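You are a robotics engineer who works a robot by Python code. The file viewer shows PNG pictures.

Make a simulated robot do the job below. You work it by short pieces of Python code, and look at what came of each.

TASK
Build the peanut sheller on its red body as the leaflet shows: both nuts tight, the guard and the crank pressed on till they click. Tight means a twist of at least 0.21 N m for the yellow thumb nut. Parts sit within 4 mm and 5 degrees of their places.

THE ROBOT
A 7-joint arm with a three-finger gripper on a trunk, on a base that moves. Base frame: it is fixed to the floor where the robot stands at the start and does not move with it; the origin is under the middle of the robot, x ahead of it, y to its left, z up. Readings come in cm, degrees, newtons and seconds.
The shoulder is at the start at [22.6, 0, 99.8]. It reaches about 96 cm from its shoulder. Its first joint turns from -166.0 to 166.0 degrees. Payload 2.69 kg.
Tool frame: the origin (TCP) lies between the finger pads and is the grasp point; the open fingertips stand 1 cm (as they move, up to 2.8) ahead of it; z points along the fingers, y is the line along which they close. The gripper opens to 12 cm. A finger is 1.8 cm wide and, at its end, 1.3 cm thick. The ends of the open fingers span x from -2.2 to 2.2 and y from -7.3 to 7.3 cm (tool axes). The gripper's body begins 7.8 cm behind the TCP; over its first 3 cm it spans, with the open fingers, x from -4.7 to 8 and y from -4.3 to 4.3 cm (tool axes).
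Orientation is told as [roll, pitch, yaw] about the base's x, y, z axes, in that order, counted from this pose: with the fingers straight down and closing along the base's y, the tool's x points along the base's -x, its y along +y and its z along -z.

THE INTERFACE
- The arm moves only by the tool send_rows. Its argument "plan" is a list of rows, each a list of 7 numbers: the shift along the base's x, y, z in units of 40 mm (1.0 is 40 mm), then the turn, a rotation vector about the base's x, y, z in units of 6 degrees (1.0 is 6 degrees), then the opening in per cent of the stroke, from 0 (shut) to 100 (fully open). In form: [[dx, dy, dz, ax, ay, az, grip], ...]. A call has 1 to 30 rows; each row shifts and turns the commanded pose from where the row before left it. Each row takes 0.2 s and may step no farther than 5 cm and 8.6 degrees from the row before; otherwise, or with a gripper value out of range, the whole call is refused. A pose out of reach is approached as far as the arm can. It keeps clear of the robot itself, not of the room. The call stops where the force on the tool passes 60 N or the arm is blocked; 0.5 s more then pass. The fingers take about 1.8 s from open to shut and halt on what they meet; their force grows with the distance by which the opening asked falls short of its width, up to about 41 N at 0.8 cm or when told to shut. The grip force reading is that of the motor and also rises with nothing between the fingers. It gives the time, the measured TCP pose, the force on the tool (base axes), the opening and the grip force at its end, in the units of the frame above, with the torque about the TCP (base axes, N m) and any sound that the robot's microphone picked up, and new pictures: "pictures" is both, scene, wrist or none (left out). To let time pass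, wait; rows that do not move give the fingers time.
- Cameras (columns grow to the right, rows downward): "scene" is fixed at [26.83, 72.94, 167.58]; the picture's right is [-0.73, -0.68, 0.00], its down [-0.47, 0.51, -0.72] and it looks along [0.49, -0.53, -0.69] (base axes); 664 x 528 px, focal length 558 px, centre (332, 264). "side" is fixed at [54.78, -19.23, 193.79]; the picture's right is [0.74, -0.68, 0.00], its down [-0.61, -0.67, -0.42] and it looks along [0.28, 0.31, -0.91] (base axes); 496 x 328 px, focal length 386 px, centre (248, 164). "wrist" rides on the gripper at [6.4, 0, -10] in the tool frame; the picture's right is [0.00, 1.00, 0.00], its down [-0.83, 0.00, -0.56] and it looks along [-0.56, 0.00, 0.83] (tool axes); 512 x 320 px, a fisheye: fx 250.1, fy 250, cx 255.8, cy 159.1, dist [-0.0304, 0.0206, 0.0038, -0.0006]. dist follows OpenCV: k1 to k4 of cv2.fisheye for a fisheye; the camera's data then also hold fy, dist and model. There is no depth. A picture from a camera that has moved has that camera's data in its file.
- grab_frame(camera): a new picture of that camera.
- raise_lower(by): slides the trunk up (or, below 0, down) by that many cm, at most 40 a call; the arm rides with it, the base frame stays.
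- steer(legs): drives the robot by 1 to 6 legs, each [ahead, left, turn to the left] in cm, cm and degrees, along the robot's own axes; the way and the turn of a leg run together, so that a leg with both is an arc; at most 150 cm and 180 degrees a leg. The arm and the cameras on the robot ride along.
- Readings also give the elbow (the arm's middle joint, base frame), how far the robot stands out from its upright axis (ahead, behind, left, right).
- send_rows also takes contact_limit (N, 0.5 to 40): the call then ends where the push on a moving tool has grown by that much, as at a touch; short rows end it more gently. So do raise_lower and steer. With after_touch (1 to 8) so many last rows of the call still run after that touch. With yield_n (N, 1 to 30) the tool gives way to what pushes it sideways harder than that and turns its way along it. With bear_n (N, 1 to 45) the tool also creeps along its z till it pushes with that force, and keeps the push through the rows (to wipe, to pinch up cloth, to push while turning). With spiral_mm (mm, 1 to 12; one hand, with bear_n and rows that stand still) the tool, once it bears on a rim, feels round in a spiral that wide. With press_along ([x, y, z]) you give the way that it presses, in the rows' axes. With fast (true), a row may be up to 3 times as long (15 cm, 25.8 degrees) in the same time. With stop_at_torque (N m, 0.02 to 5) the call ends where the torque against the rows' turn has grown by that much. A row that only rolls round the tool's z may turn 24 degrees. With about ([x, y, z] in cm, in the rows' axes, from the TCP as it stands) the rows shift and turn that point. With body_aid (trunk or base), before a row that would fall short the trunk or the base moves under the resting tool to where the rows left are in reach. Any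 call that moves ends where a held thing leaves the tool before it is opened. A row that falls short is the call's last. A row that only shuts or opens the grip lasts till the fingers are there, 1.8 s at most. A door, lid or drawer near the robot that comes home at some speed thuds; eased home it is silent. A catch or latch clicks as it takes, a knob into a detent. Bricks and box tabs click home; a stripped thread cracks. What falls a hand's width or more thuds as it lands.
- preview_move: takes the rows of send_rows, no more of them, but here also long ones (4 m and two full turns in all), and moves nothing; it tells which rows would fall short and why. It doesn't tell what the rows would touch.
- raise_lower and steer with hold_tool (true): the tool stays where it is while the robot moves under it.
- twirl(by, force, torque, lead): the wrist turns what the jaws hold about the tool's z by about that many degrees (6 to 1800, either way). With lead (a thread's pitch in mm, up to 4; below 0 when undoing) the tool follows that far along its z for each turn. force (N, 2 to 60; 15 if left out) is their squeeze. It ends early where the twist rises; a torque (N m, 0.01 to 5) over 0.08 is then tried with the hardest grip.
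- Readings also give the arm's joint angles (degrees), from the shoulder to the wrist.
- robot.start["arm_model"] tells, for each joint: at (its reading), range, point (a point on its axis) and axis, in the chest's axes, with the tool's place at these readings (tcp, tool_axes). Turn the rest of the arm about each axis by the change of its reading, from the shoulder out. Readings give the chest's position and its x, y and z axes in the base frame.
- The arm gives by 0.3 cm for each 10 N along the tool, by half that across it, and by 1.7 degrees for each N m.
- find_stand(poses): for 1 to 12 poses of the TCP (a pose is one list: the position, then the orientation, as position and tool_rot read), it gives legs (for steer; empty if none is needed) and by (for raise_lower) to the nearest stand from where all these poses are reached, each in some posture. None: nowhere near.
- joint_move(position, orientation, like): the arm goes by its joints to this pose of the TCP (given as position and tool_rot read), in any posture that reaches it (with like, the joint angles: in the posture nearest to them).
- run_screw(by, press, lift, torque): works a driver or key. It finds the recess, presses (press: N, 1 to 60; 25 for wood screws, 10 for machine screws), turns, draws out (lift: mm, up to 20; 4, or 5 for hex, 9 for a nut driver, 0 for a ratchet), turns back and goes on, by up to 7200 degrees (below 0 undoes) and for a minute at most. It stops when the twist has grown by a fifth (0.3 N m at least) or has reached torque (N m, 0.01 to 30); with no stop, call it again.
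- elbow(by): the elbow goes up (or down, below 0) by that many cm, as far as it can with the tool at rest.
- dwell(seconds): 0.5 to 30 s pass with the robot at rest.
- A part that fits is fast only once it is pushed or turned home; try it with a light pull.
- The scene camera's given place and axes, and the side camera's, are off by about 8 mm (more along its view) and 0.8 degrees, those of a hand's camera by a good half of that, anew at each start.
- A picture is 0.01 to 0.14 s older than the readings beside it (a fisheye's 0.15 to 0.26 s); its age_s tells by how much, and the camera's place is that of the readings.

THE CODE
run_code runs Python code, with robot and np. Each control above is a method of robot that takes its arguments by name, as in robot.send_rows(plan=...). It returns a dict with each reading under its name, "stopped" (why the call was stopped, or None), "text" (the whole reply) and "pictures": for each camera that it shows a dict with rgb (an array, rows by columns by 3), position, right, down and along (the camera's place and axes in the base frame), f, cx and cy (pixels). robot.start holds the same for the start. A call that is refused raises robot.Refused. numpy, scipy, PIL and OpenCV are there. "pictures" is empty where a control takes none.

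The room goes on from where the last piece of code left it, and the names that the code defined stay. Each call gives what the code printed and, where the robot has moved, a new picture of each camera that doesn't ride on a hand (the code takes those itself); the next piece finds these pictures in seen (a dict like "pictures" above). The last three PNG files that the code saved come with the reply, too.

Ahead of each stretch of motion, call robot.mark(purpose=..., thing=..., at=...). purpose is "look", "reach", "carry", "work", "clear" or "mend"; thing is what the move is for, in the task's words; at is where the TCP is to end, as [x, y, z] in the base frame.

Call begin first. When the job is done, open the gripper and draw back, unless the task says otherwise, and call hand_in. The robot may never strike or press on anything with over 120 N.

Request:
begin()

```text
The code runs in /workdir/runs/start0.
t: 0.0
position: [57.17, -5.72, 110.85]
tool_rot: [-0.1, 0.0, 0.0]
contact_force: [-0.6, -0.3, 0.0]
ft_torque: [-0.02, 0.02, 0.0]
opening: 11.99
finger_force: 0.1
joint angles: [71.1, 115.2, -51.8, 105.5, -51.8, 115.2, -127.9]
elbow: [35.4, -28.88, 117.38]
trunk travel left (down, up): [-57.5, 3.8]
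robot x, y, heading: [0.02, 0.01, 0.0]
stands out: [62.2, 30.6, 30.6, 36.1]
chest position: [12.55, 0.07, 99.82]
chest axes: [[1.0, 0.0, 0.0], [0.0, 1.0, 0.0], [0.0, 0.0, 1.0]]
at 0 s; pictures: scene, side
```

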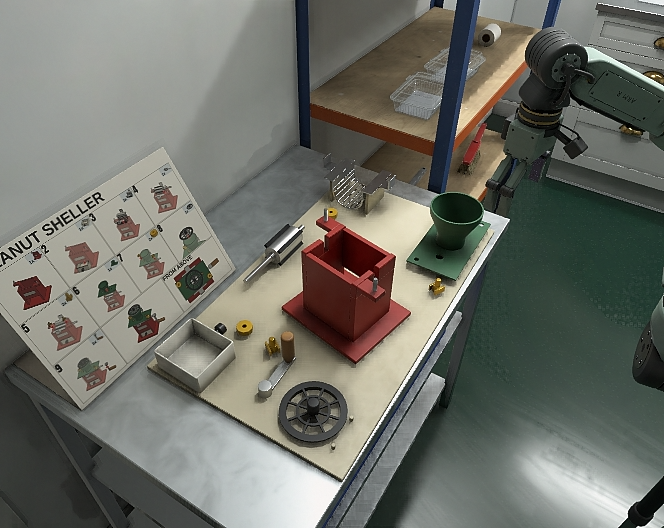

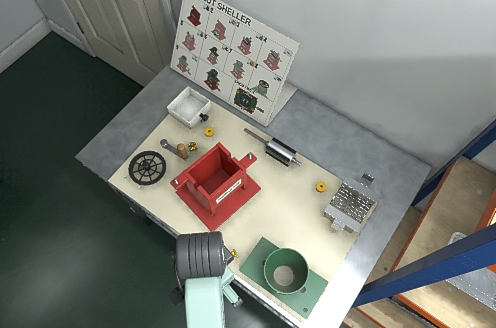

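```python
from PIL import Image
import cv2, json
print(robot.start.keys())
for k,v in robot.start.items():
    if k not in('pictures','text'): print(k,v)
P=robot.start['pictures']
for k,v in P.items():
    print(k,{a:b for a,b in v.items() if a!='rgb'},v['rgb'].shape)
def crop(img,box,s,name):
    im=Image.fromarray(img).crop(box); im=im.resize((int(im.width*s),int(im.height*s)),Image.LANCZOS); im.save(name)
crop(P['scene']['rgb'],(0,140,240,420),4,'a.png')
crop(P['scene']['rgb'],(140,140,520,480),3,'b.png')
crop(P['side']['rgb'],(90,0,400,328),3.5,'c.png')
```

```text
dict_keys(['stopped', 'text', 't', 'position', 'tool_rot', 'contact_force', 'ft_torque', 'opening', 'finger_force', 'joint angles', 'elbow', 'trunk travel left (down, up)', 'robot x, y, heading', 'stands out', 'chest position', 'chest axes', 'pictures', 'arm_model'])
stopped None
t 0.0
position [57.17, -5.72, 110.85]
tool_rot [-0.1, 0.0, 0.0]
contact_force [-0.6, -0.3, 0.0]
ft_torque [-0.02, 0.02, 0.0]
opening 11.99
finger_force 0.1
joint angles [71.1, 115.2, -51.8, 105.5, -51.8, 115.2, -127.9]
elbow [35.4, -28.88, 117.38]
trunk travel left (down, up) [-57.5, 3.8]
robot x, y, heading [0.02, 0.01, 0.0]
stands out [62.2, 30.6, 30.6, 36.1]
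chest position [12.55, 0.07, 99.82]
chest axes [[1.0, 0.0, 0.0], [0.0, 1.0, 0.0], [0.0, 0.0, 1.0]]
arm_model {'at': [71.05, 115.25, -51.77, 105.45, -51.77, 115.16, -127.89], 'range': [[-164.0, 164.0], [-66.0, 124.0], [-147.0, 147.0], [2.0, 147.0], [-164.0, 164.0], [-115.0, 115.0], [-172.0, 172.0]], 'point': [[10.0, 0.0, 10.0], [10.0, 0.0, 0.0], [13.17, -9.24, 4.61], [22.89, -29.02, 17.33], [30.91, -23.22, 24.21], [44.5, -5.73, 34.63], [44.51, -5.73, 27.63]], 'axis': [[0.0, 0.0, -1.0], [-0.9458, -0.3247, 0.0], [0.2937, -0.8555, 0.4265], [-0.694, 0.116, 0.7106], [0.5553, 0.7143, 0.4258], [-0.7894, 0.6139, -0.0003], [0.0007, 0.0004, -1.0]], 'slides': [False, False, False, False, False, False, False], 'tcp': [44.52, -5.73, 11.09], 'tool_axes': [[-1.0, -0.0003, -0.0007], [-0.0003, 1.0, 0.0004], [0.0007, 0.0004, -1.0]]}
scene {'position': array([ 26.83,  72.94, 167.58]), 'right': array([-0.7343, -0.6788,  0.    ]), 'down': array([-0.4691,  0.5075, -0.7227]), 'along': array([ 0.4906, -0.5307, -0.6911]), 'f': 558.4, 'cx': 332.0, 'cy': 264.0, 'age_s': 0.031} (528, 664, 3)
wrist {'position': array([ 50.79,  -5.94, 120.78]), 'right': array([-4.9e-03,  1.0e+00,  5.0e-04]), 'down': array([0.8316, 0.0038, 0.5553]), 'along': array([ 0.5553,  0.0032, -0.8317]), 'f': 250.1, 'cx': 255.8, 'cy': 159.1, 'fy': 250.0, 'dist': array([-0.0304,  0.0206,  0.0038, -0.0006]), 'model': 'fisheye', 'age_s': 0.19} (320, 512, 3)
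side {'position': array([ 54.78, -19.23, 193.79]), 'right': array([ 0.7374, -0.6755,  0.    ]), 'down': array([-0.6145, -0.6708, -0.4152]), 'along': array([ 0.2805,  0.3061, -0.9097]), 'f': 386.5, 'cx': 248.0, 'cy': 164.0, 'age_s': 0.025} (328, 496, 3)
at 0 s; pictures: a.png, b.png, c.png
```

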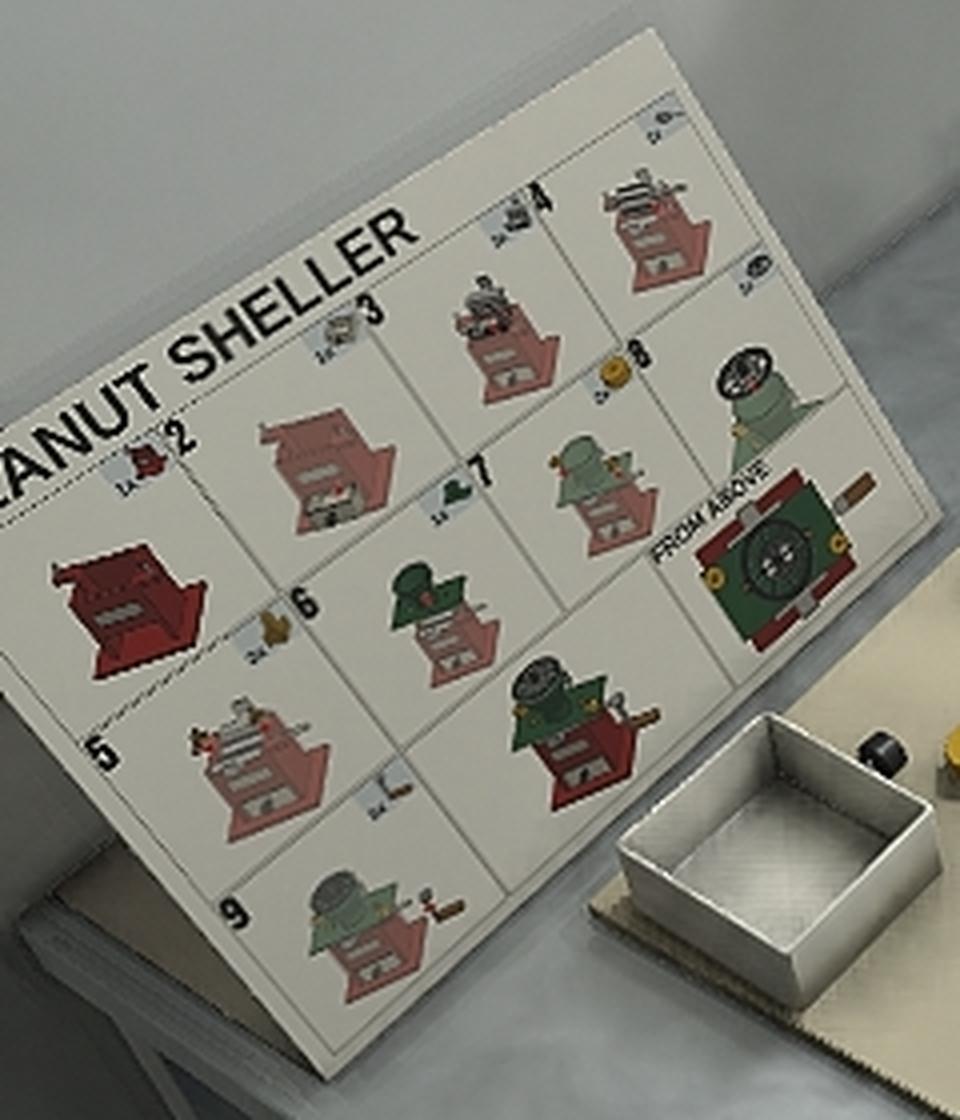

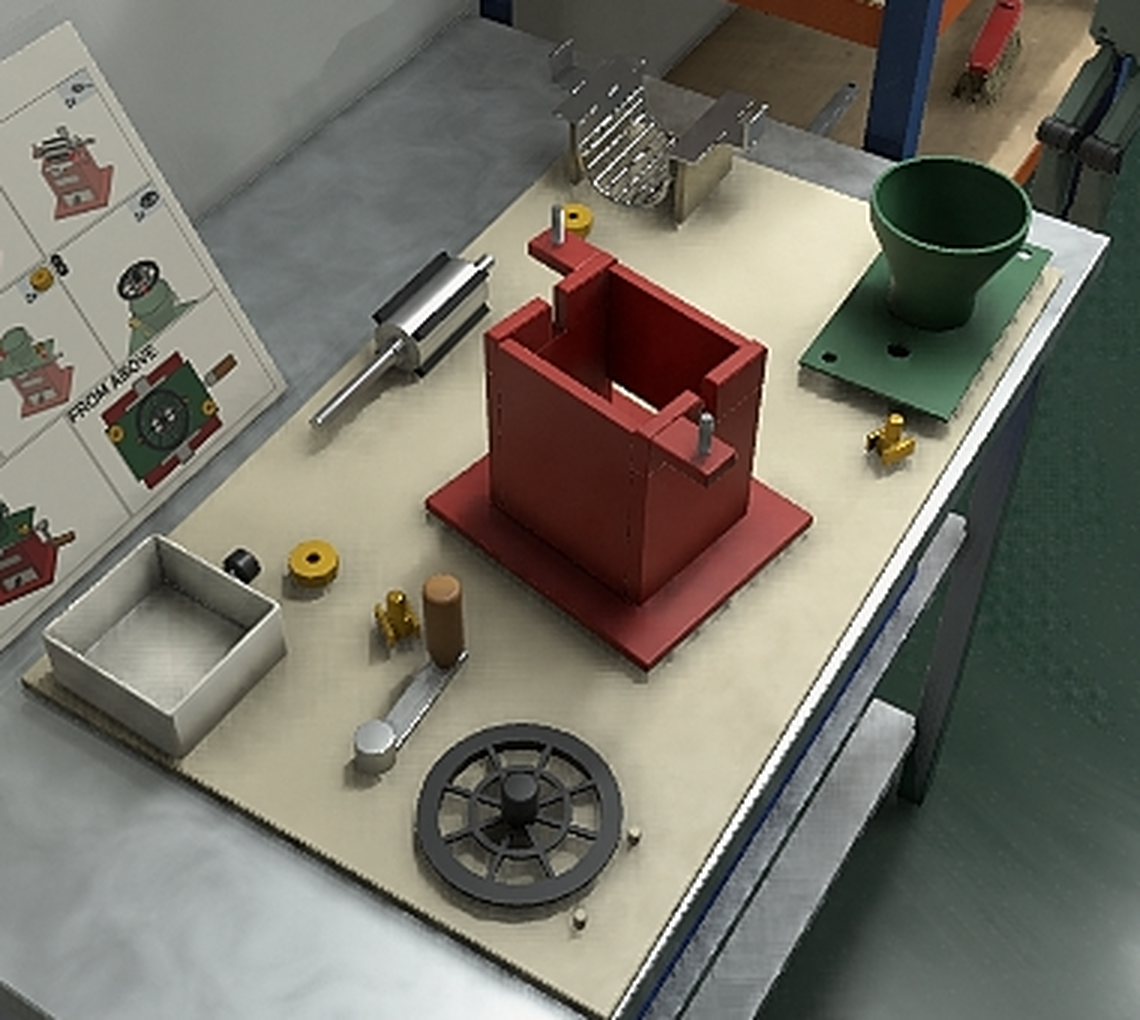

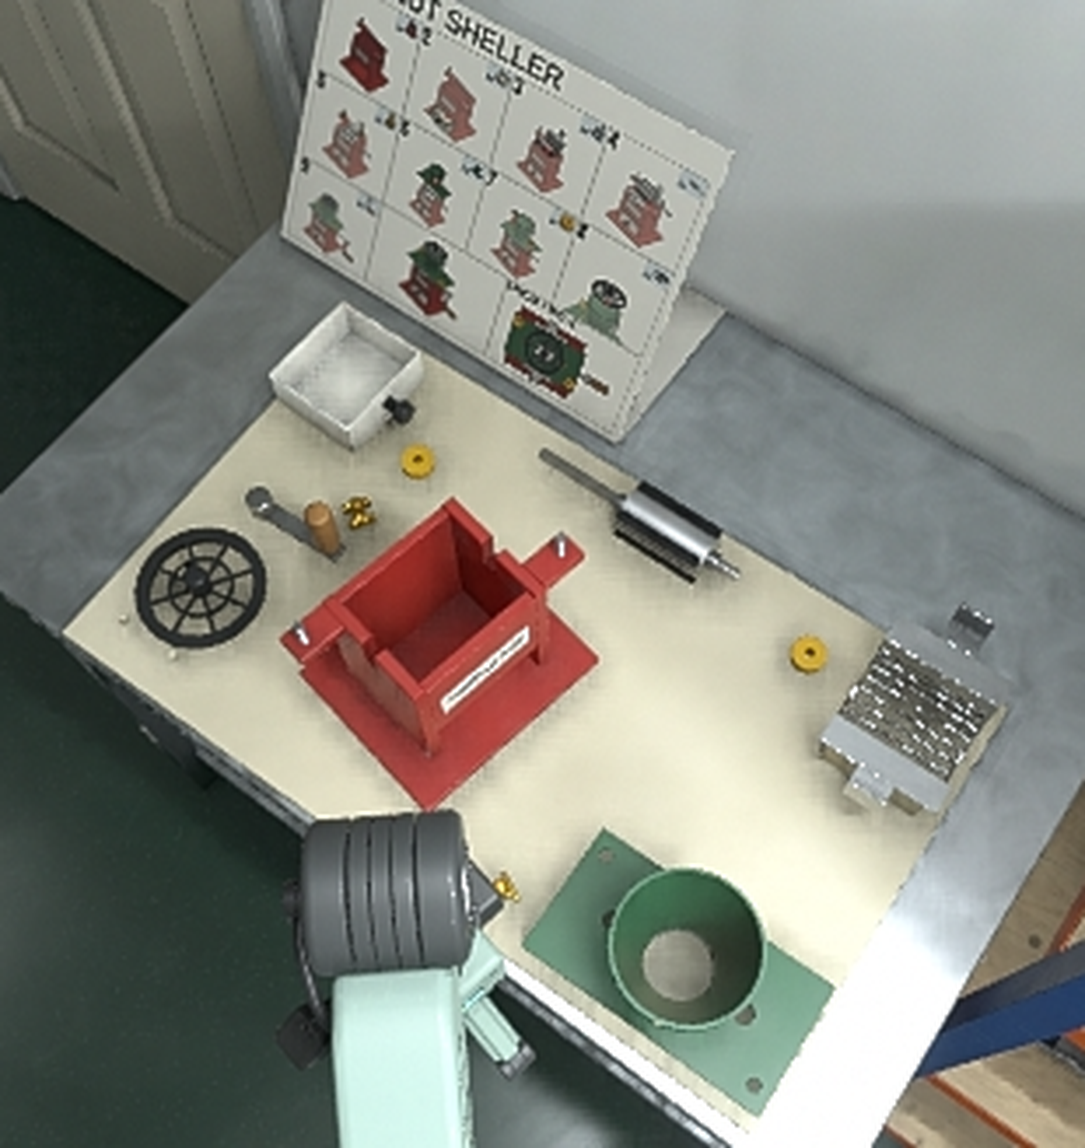

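```python
def frames(cam,n=8):
    L=[robot.grab_frame(camera=cam)['pictures'][cam] for i in range(n)]
    d=dict(L[-1]); d['rgb']=np.clip(np.mean([l['rgb'].astype(float) for l in L],0)+.5,0,255).astype(np.uint8)
    return d
S0=frames('scene',12); D0=frames('side',12); W0=frames('wrist',6)
src=np.float32([[163.5,147],[235,269.5],[82,409],[-30,262]])
def rect(img,src,w,h,name):
    H=cv2.getPerspectiveTransform(np.float32(src),np.float32([[w,0],[w,h],[0,h],[0,0]]))
    o=cv2.warpPerspective(img,H,(w,h),flags=cv2.INTER_LANCZOS4); Image.fromarray(o).save(name); return o
rect(S0['rgb'],src,1500,1200,'a.png')
rect(D0['rgb'],[[300,43],[267,126],[170,68],[187,-12]],1400,1100,'b.png')
crop(W0['rgb'],(0,0,512,320),2.5,'c.png')
```

```text
at 0 s; pictures: a.png, b.png, c.png
```

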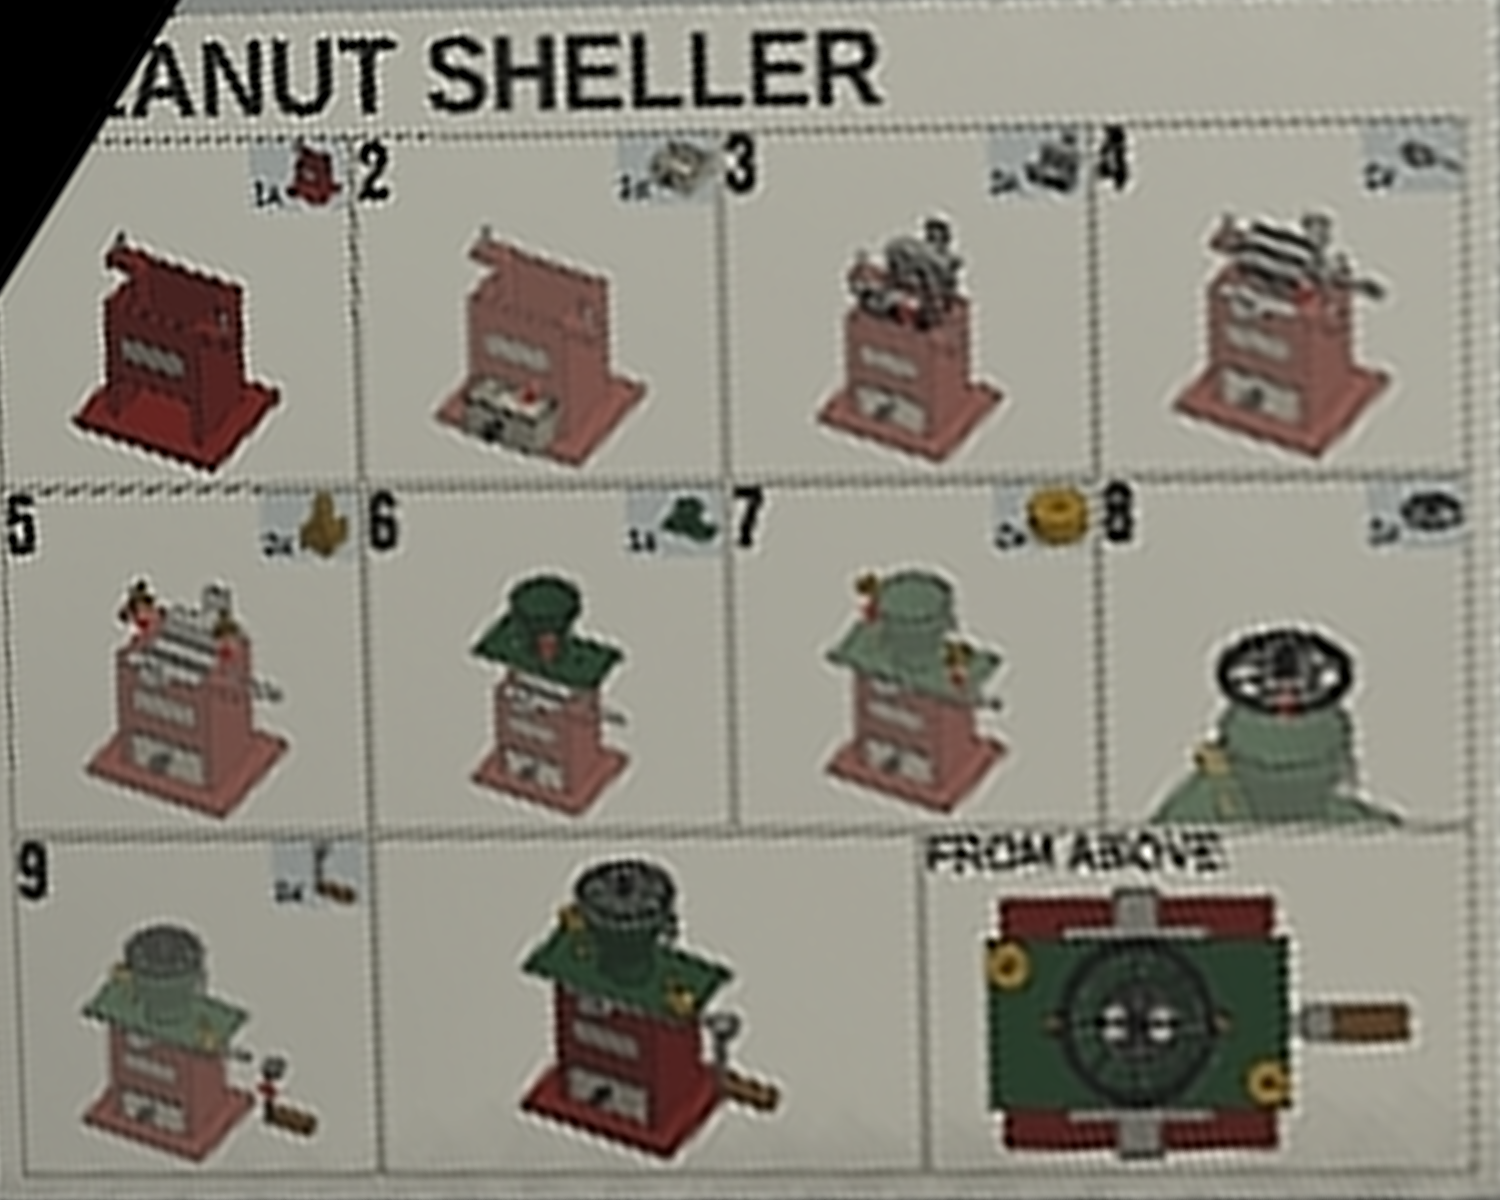

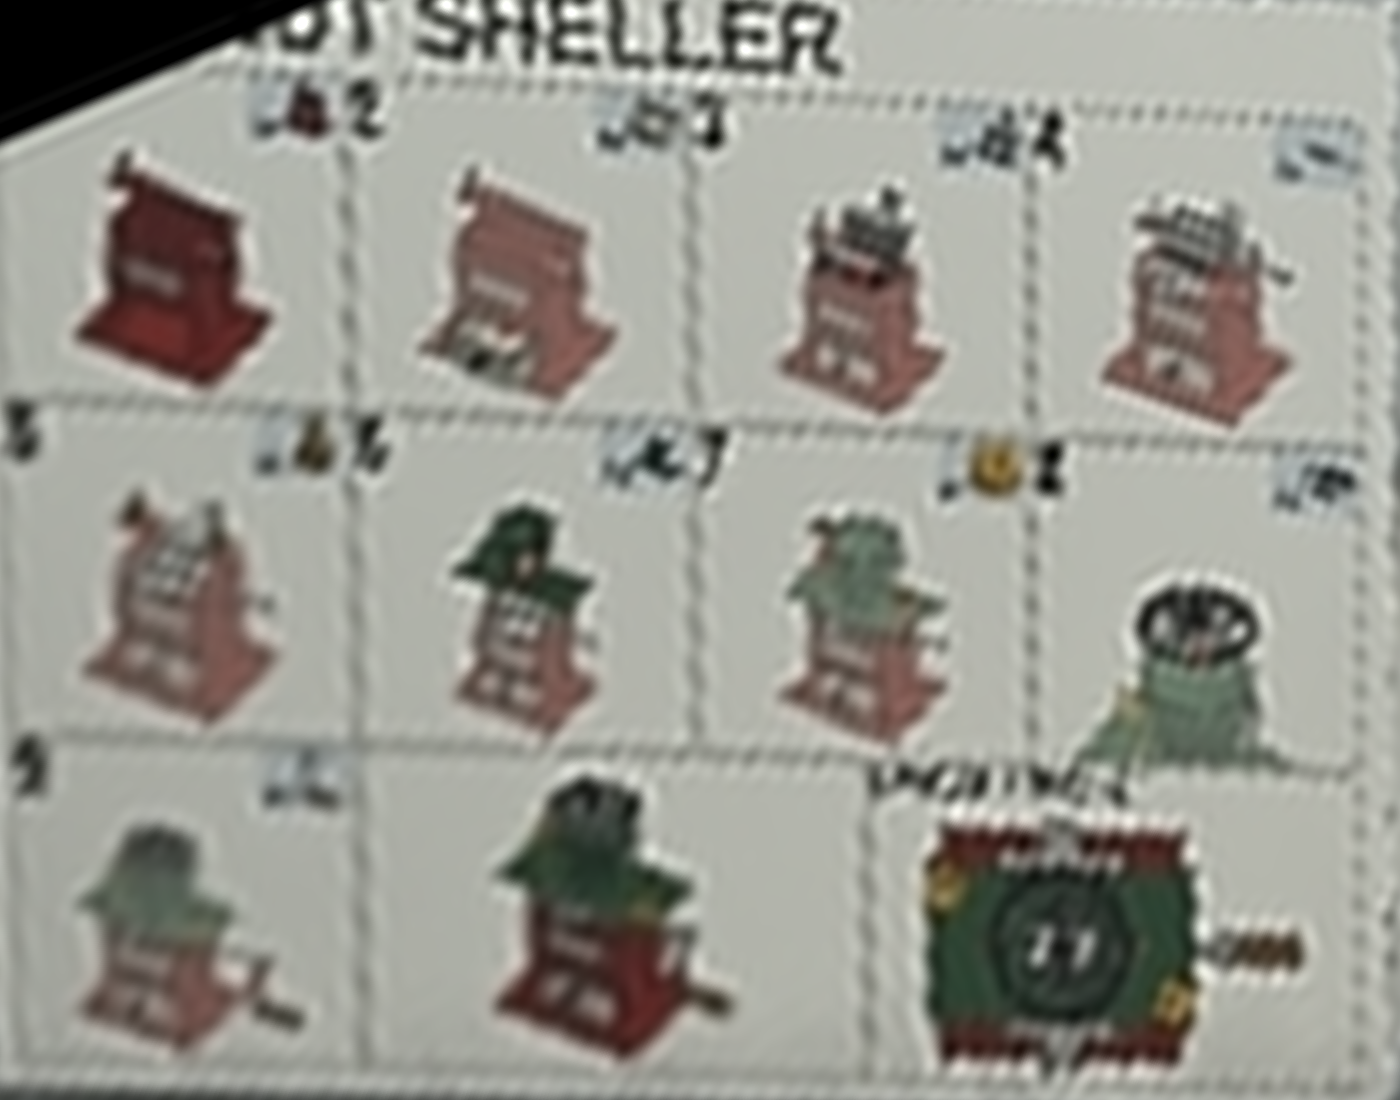

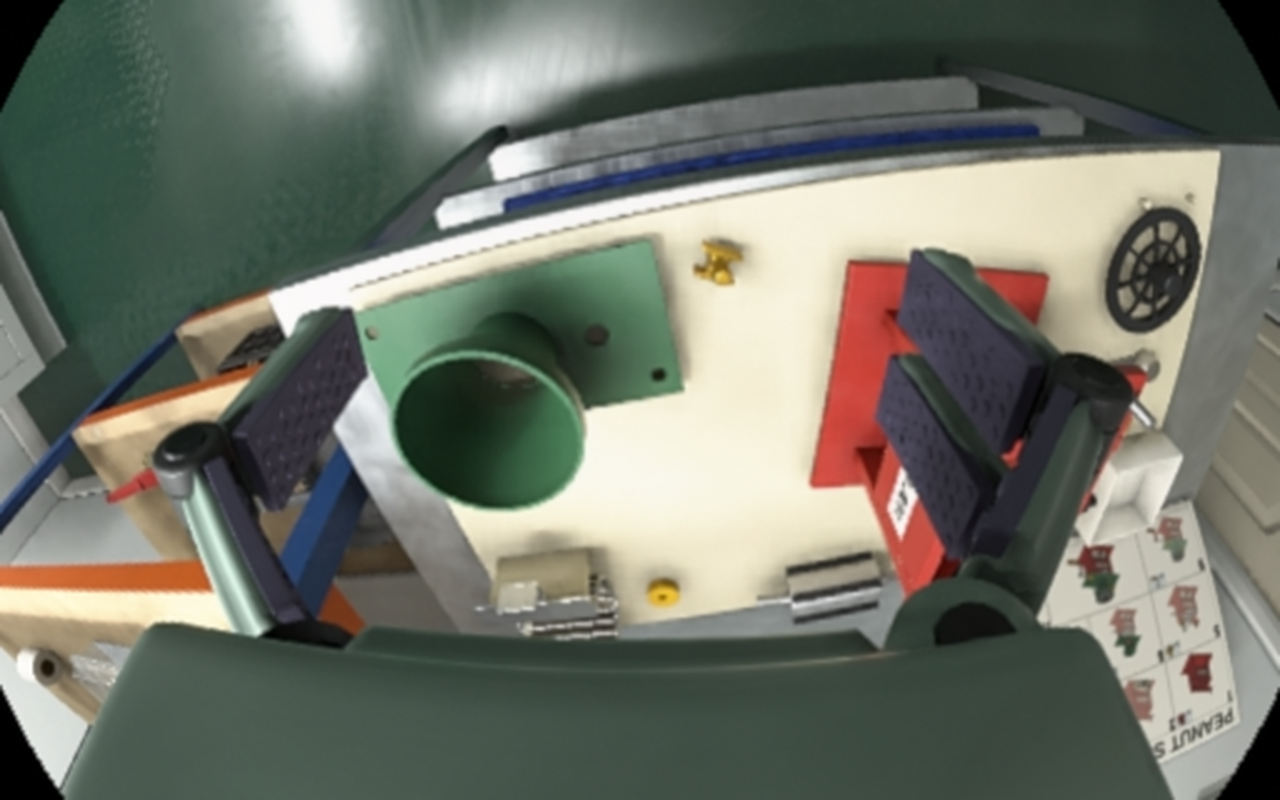

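```python
from PIL import ImageDraw
from scipy.spatial.transform import Rotation as Rot
from scipy.optimize import least_squares
np.set_printoptions(precision=3,suppress=True,linewidth=150)
def camR(c): return np.array([c['right'],c['down'],c['along']],float)
def proj(c,X):
    X=np.atleast_2d(np.array(X,float)); p=(X-c['position'])@camR(c).T
    if c.get('model')=='fisheye':
        r=np.hypot(p[:,0],p[:,1]); th=np.arctan2(r,p[:,2]); k=c['dist']
        td=th*(1+k[0]*th**2+k[1]*th**4+k[2]*th**6+k[3]*th**8)
        s=td/np.maximum(r,1e-9)
        return np.c_[c['cx']+c['f']*p[:,0]*s,c['cy']+c['fy']*p[:,1]*s]
    return np.c_[c['cx']+c['f']*p[:,0]/p[:,2],c['cy']+c['f']*p[:,1]/p[:,2]]
def ray(c,u,v):
    if c.get('model')=='fisheye':
        x=(u-c['cx'])/c['f']; y=(v-c['cy'])/c['fy']; td=np.hypot(x,y); th=td; k=c['dist']
        for i in range(20): th=td/(1+k[0]*th**2+k[1]*th**4+k[2]*th**6+k[3]*th**8)
        d=np.array([x/max(td,1e-9)*np.sin(th),y/max(td,1e-9)*np.sin(th),np.cos(th)])
    else:
        d=np.array([(u-c['cx'])/c['f'],(v-c['cy'])/c['f'],1]); d/=np.linalg.norm(d)
    return d@camR(c)
def onz(c,u,v,z):
    d=ray(c,u,v); return c['position']+d*(z-c['position'][2])/d[2]
def tri(obs):
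    A=np.zeros((3,3)); b=np.zeros(3)
    for c,u,v in obs:
        d=ray(c,u,v); M=np.eye(3)-np.outer(d,d); A+=M; b+=M@c['position']
    X=np.linalg.solve(A,b)
    return X,[np.round(proj(c,X)[0]-(u,v),1) for c,u,v in obs]
# pixel coords: continuous, with (0,0) the corner of the first pixel
def zoom(c,box,s,name,step=10,pts=None,lines=None,gamma=1,grid=True):
    img=c['rgb'] if isinstance(c,dict) else c
    if gamma!=1: img=(255*(img/255.)**gamma).astype(np.uint8)
    im=Image.fromarray(img).crop(box); im=im.resize((int(im.width*s),int(im.height*s)),Image.BICUBIC)
    d=ImageDraw.Draw(im,'RGBA')
    for x in range(-(-box[0]//step)*step,box[2],step):
        X=(x-box[0])*s; d.line([X,0,X,im.height if grid else 8],fill=(0,255,255,60)); d.text((X+2,0),str(x),fill=(0,255,255,255))
    for y in range(-(-box[1]//step)*step,box[3],step):
        Y=(y-box[1])*s; d.line([0,Y,im.width if grid else 8,Y],fill=(0,255,255,60)); d.text((0,Y+1),str(y),fill=(0,255,255,255))
    if pts is not None:
        for p in proj(c,pts):
            X,Y=(p[0]-box[0])*s,(p[1]-box[1])*s; d.line([X-4,Y,X+4,Y],fill=(255,0,255,255)); d.line([X,Y-4,X,Y+4],fill=(255,0,255,255))
    if lines is not None:
        for L in lines:
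            L=np.array(L,float); Q=np.vstack([np.linspace(L[i],L[i+1],6) for i in range(len(L)-1)])
            q=(proj(c,Q)-box[:2])*s; d.line([tuple(a) for a in q],fill=(0,120,255,255))
    im.save(name)
zoom(S0,(270,195,420,375),7,'a.png')
zoom(D0,(160,130,270,240),10,'b.png')
zoom(W0,(230,50,512,250),5,'c.png')
```

```text
at 0 s; pictures: a.png, b.png, c.png
```

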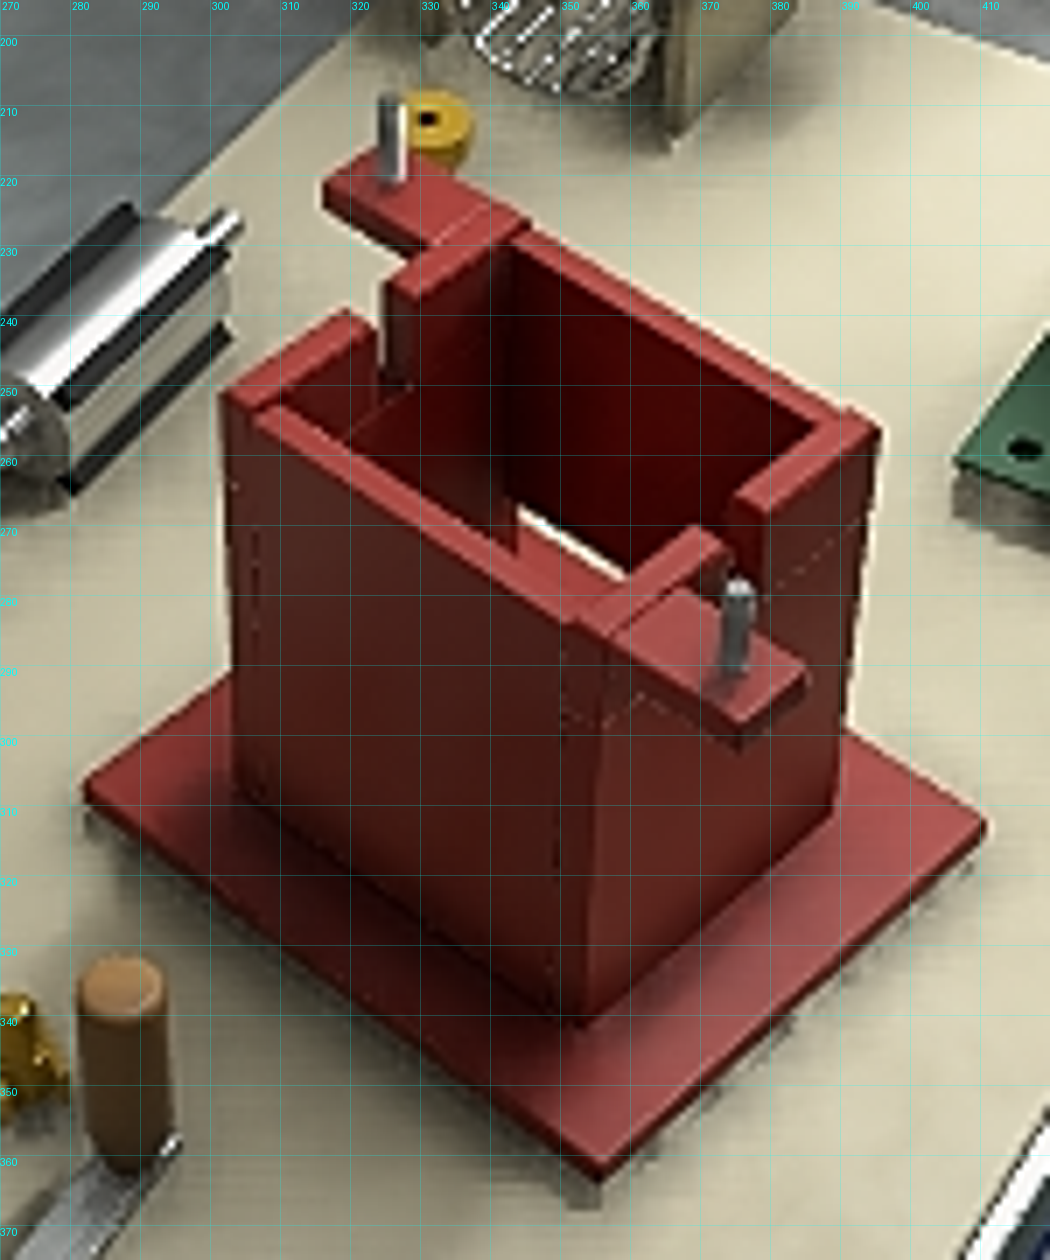

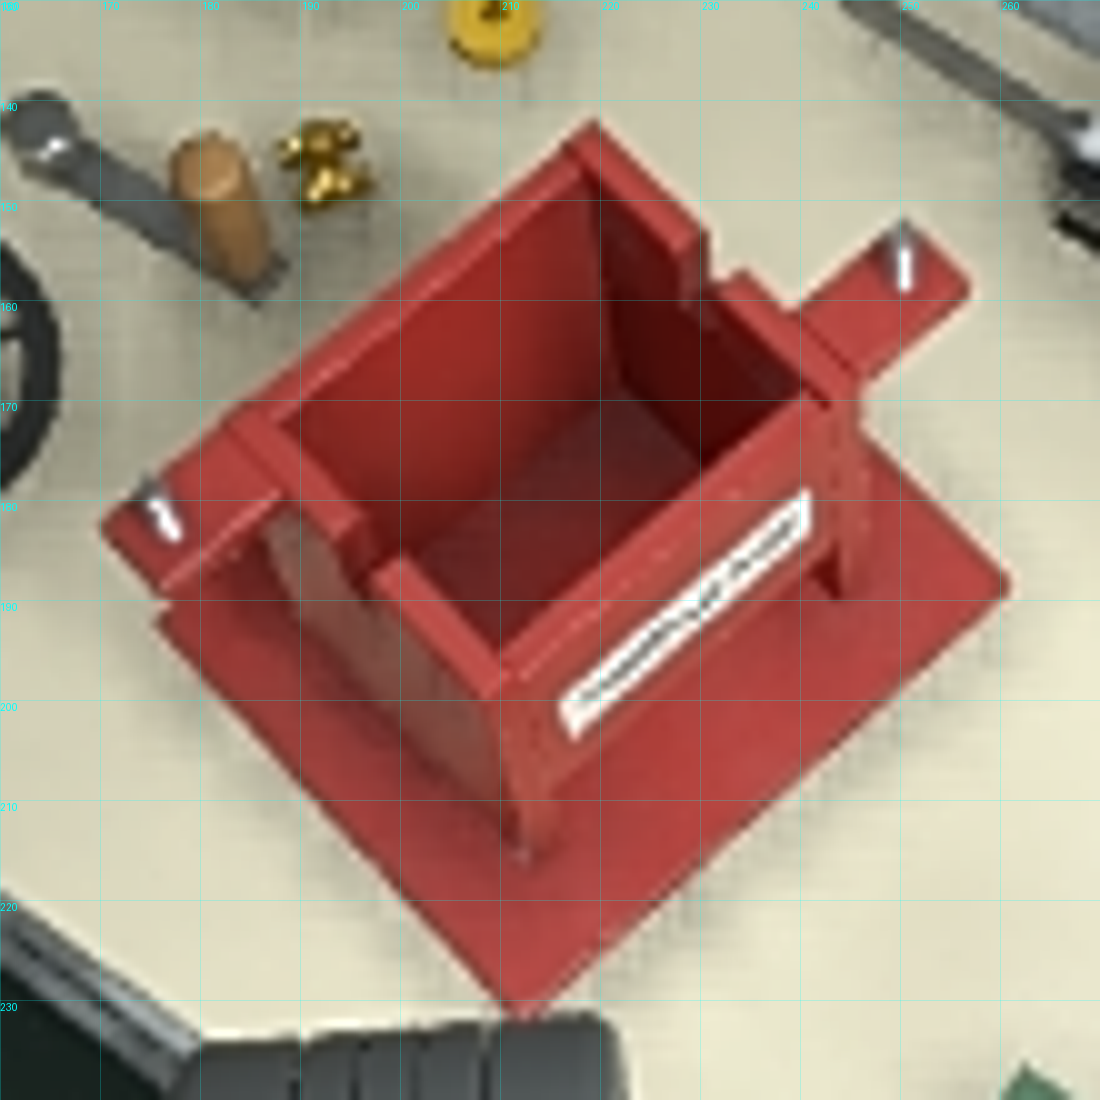

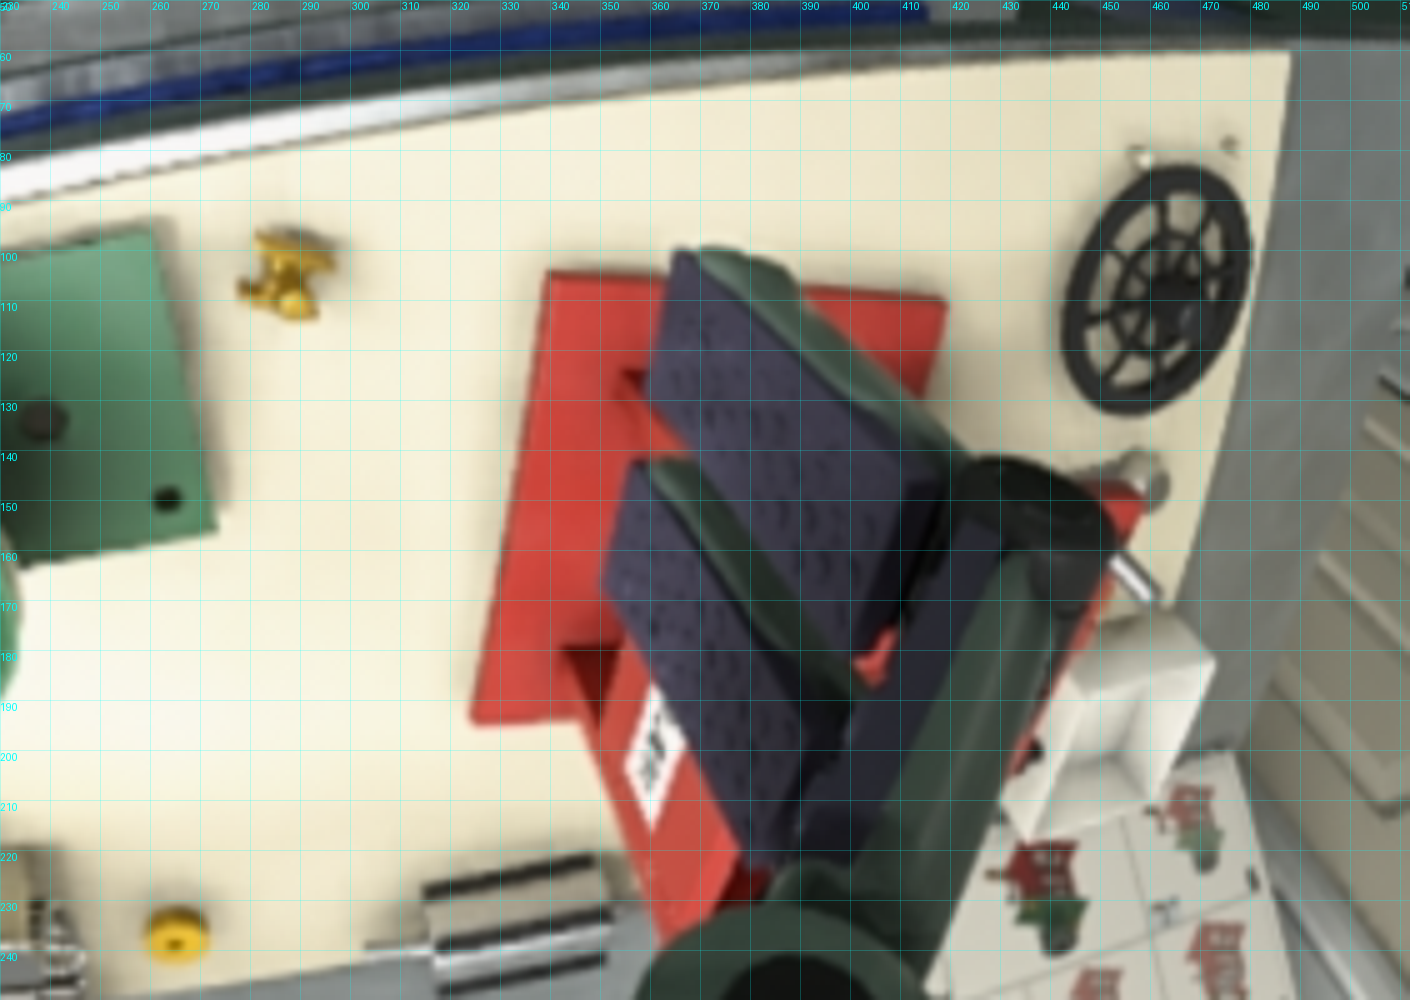

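```python
zoom(S0,(140,300,360,480),6,'a.png')
zoom(S0,(235,145,500,305),5.5,'b.png')
zoom(D0,(220,120,390,328),6,'c.png')
```

```text
at 0 s; pictures: a.png, b.png, c.png
```

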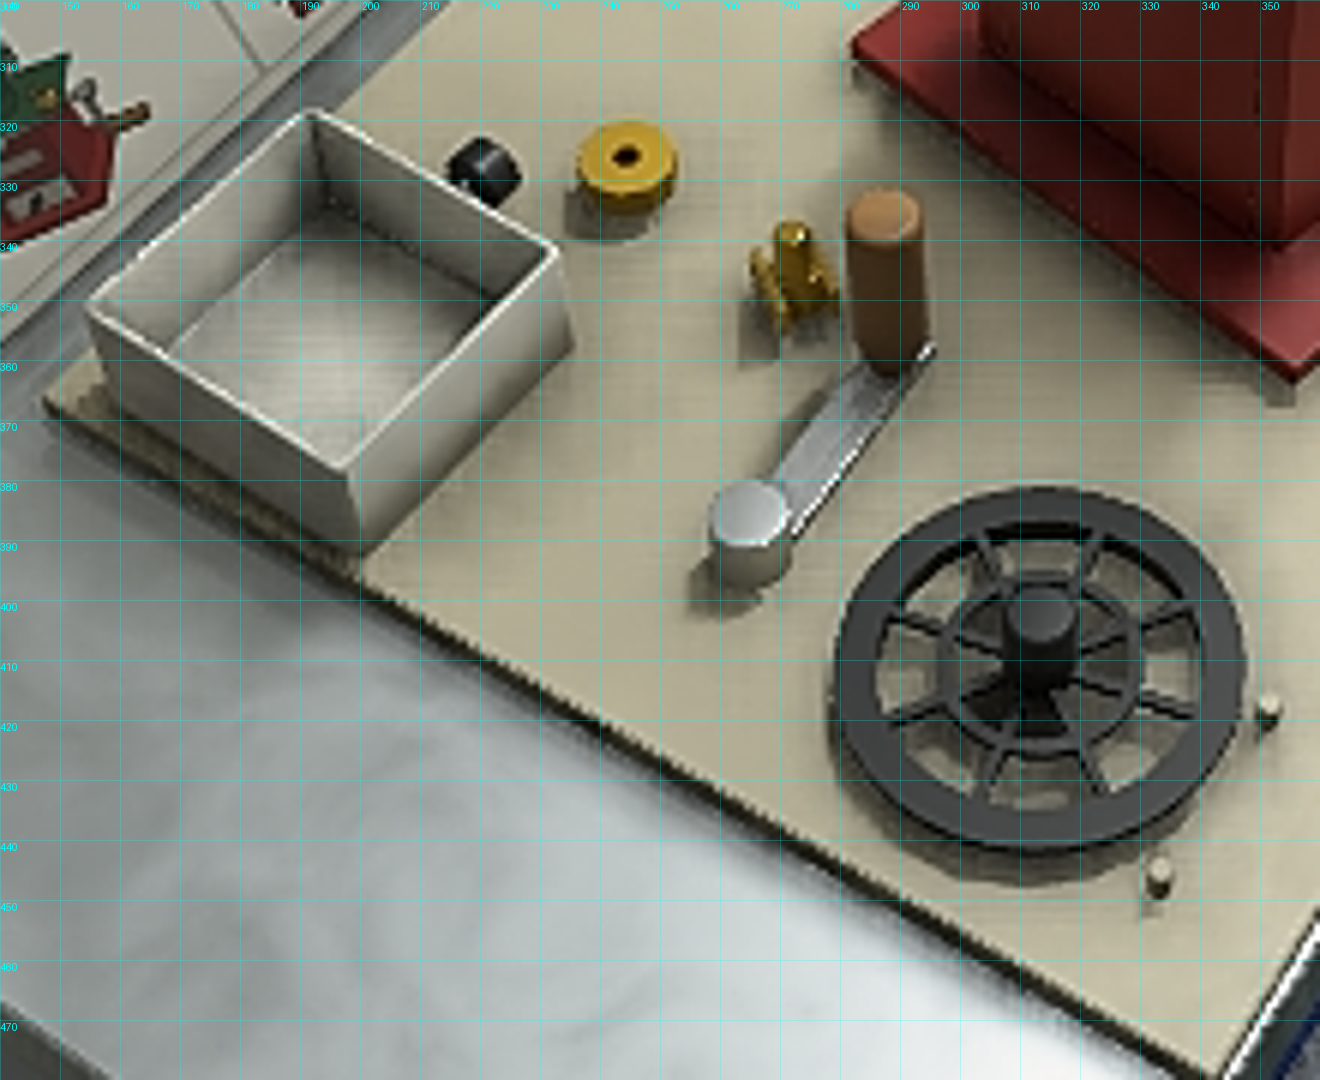

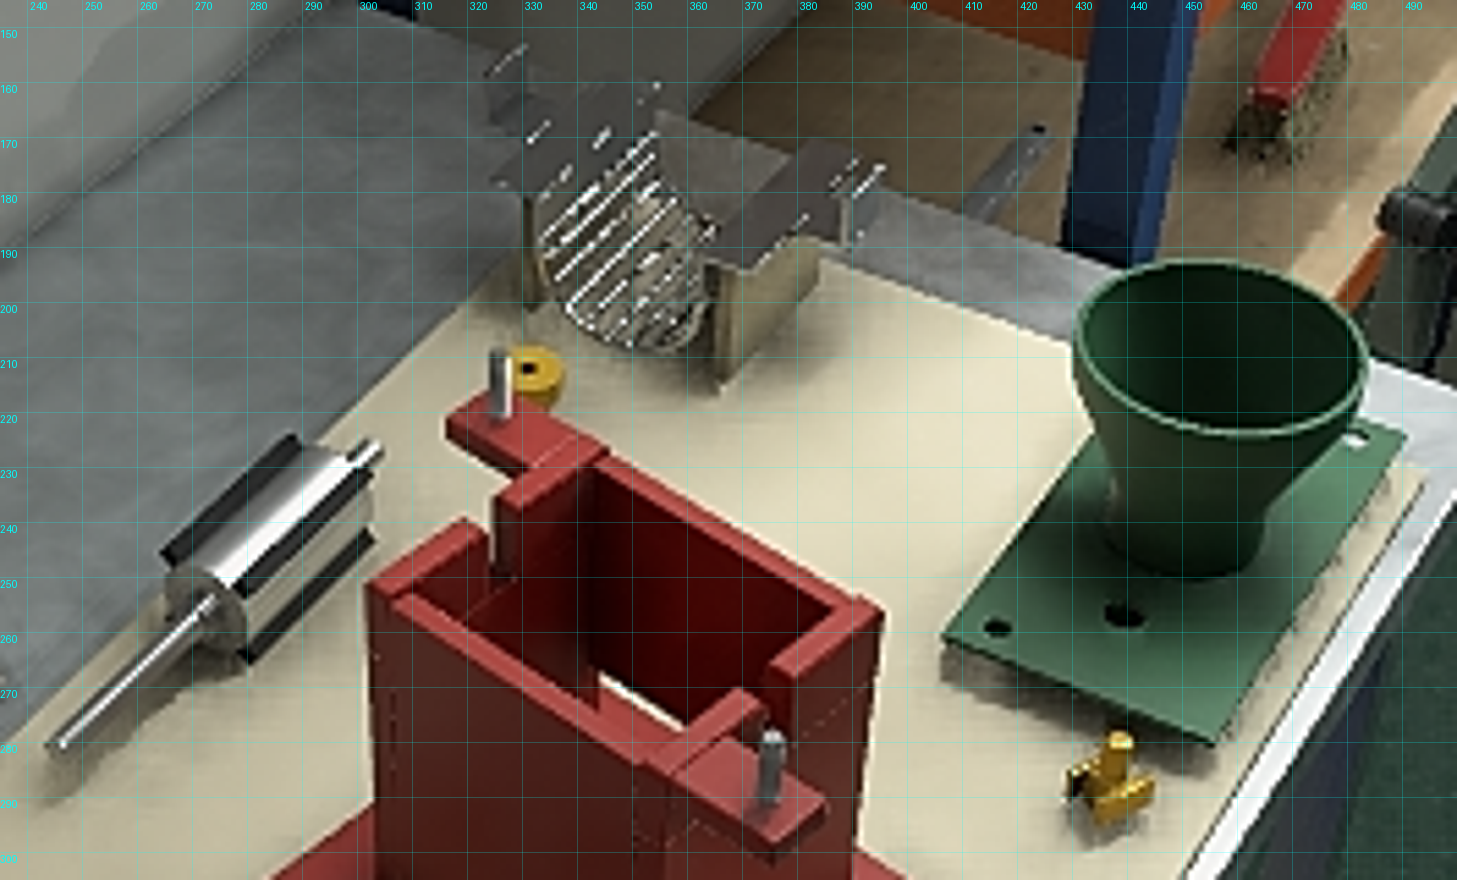

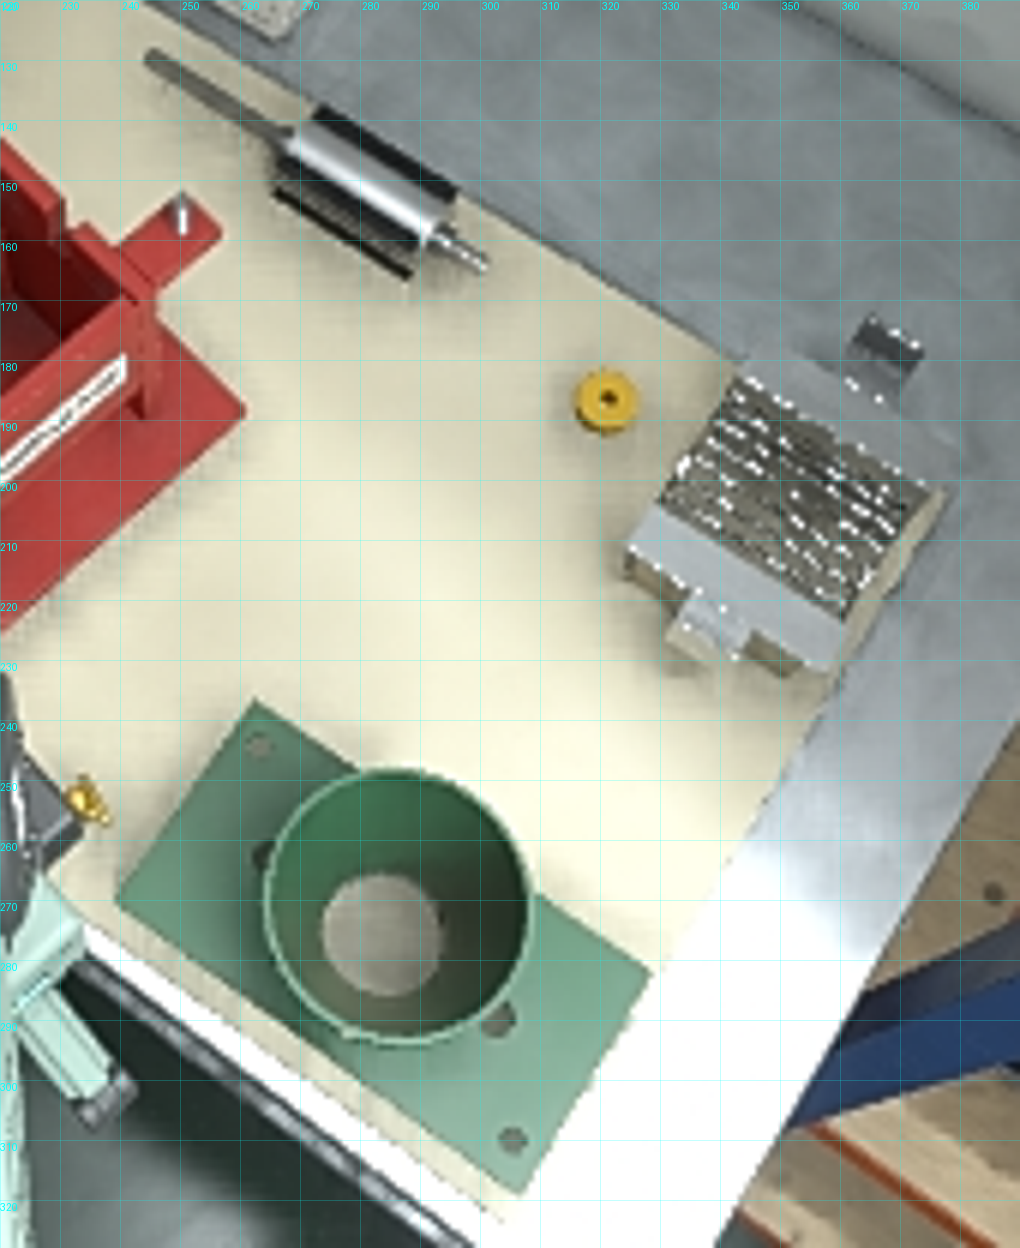

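```python
zoom(D0,(100,75,230,200),9,'a.png')
zoom(W0,(100,80,310,265),6,'b.png')
```

```text
at 0 s; pictures: a.png, b.png
```

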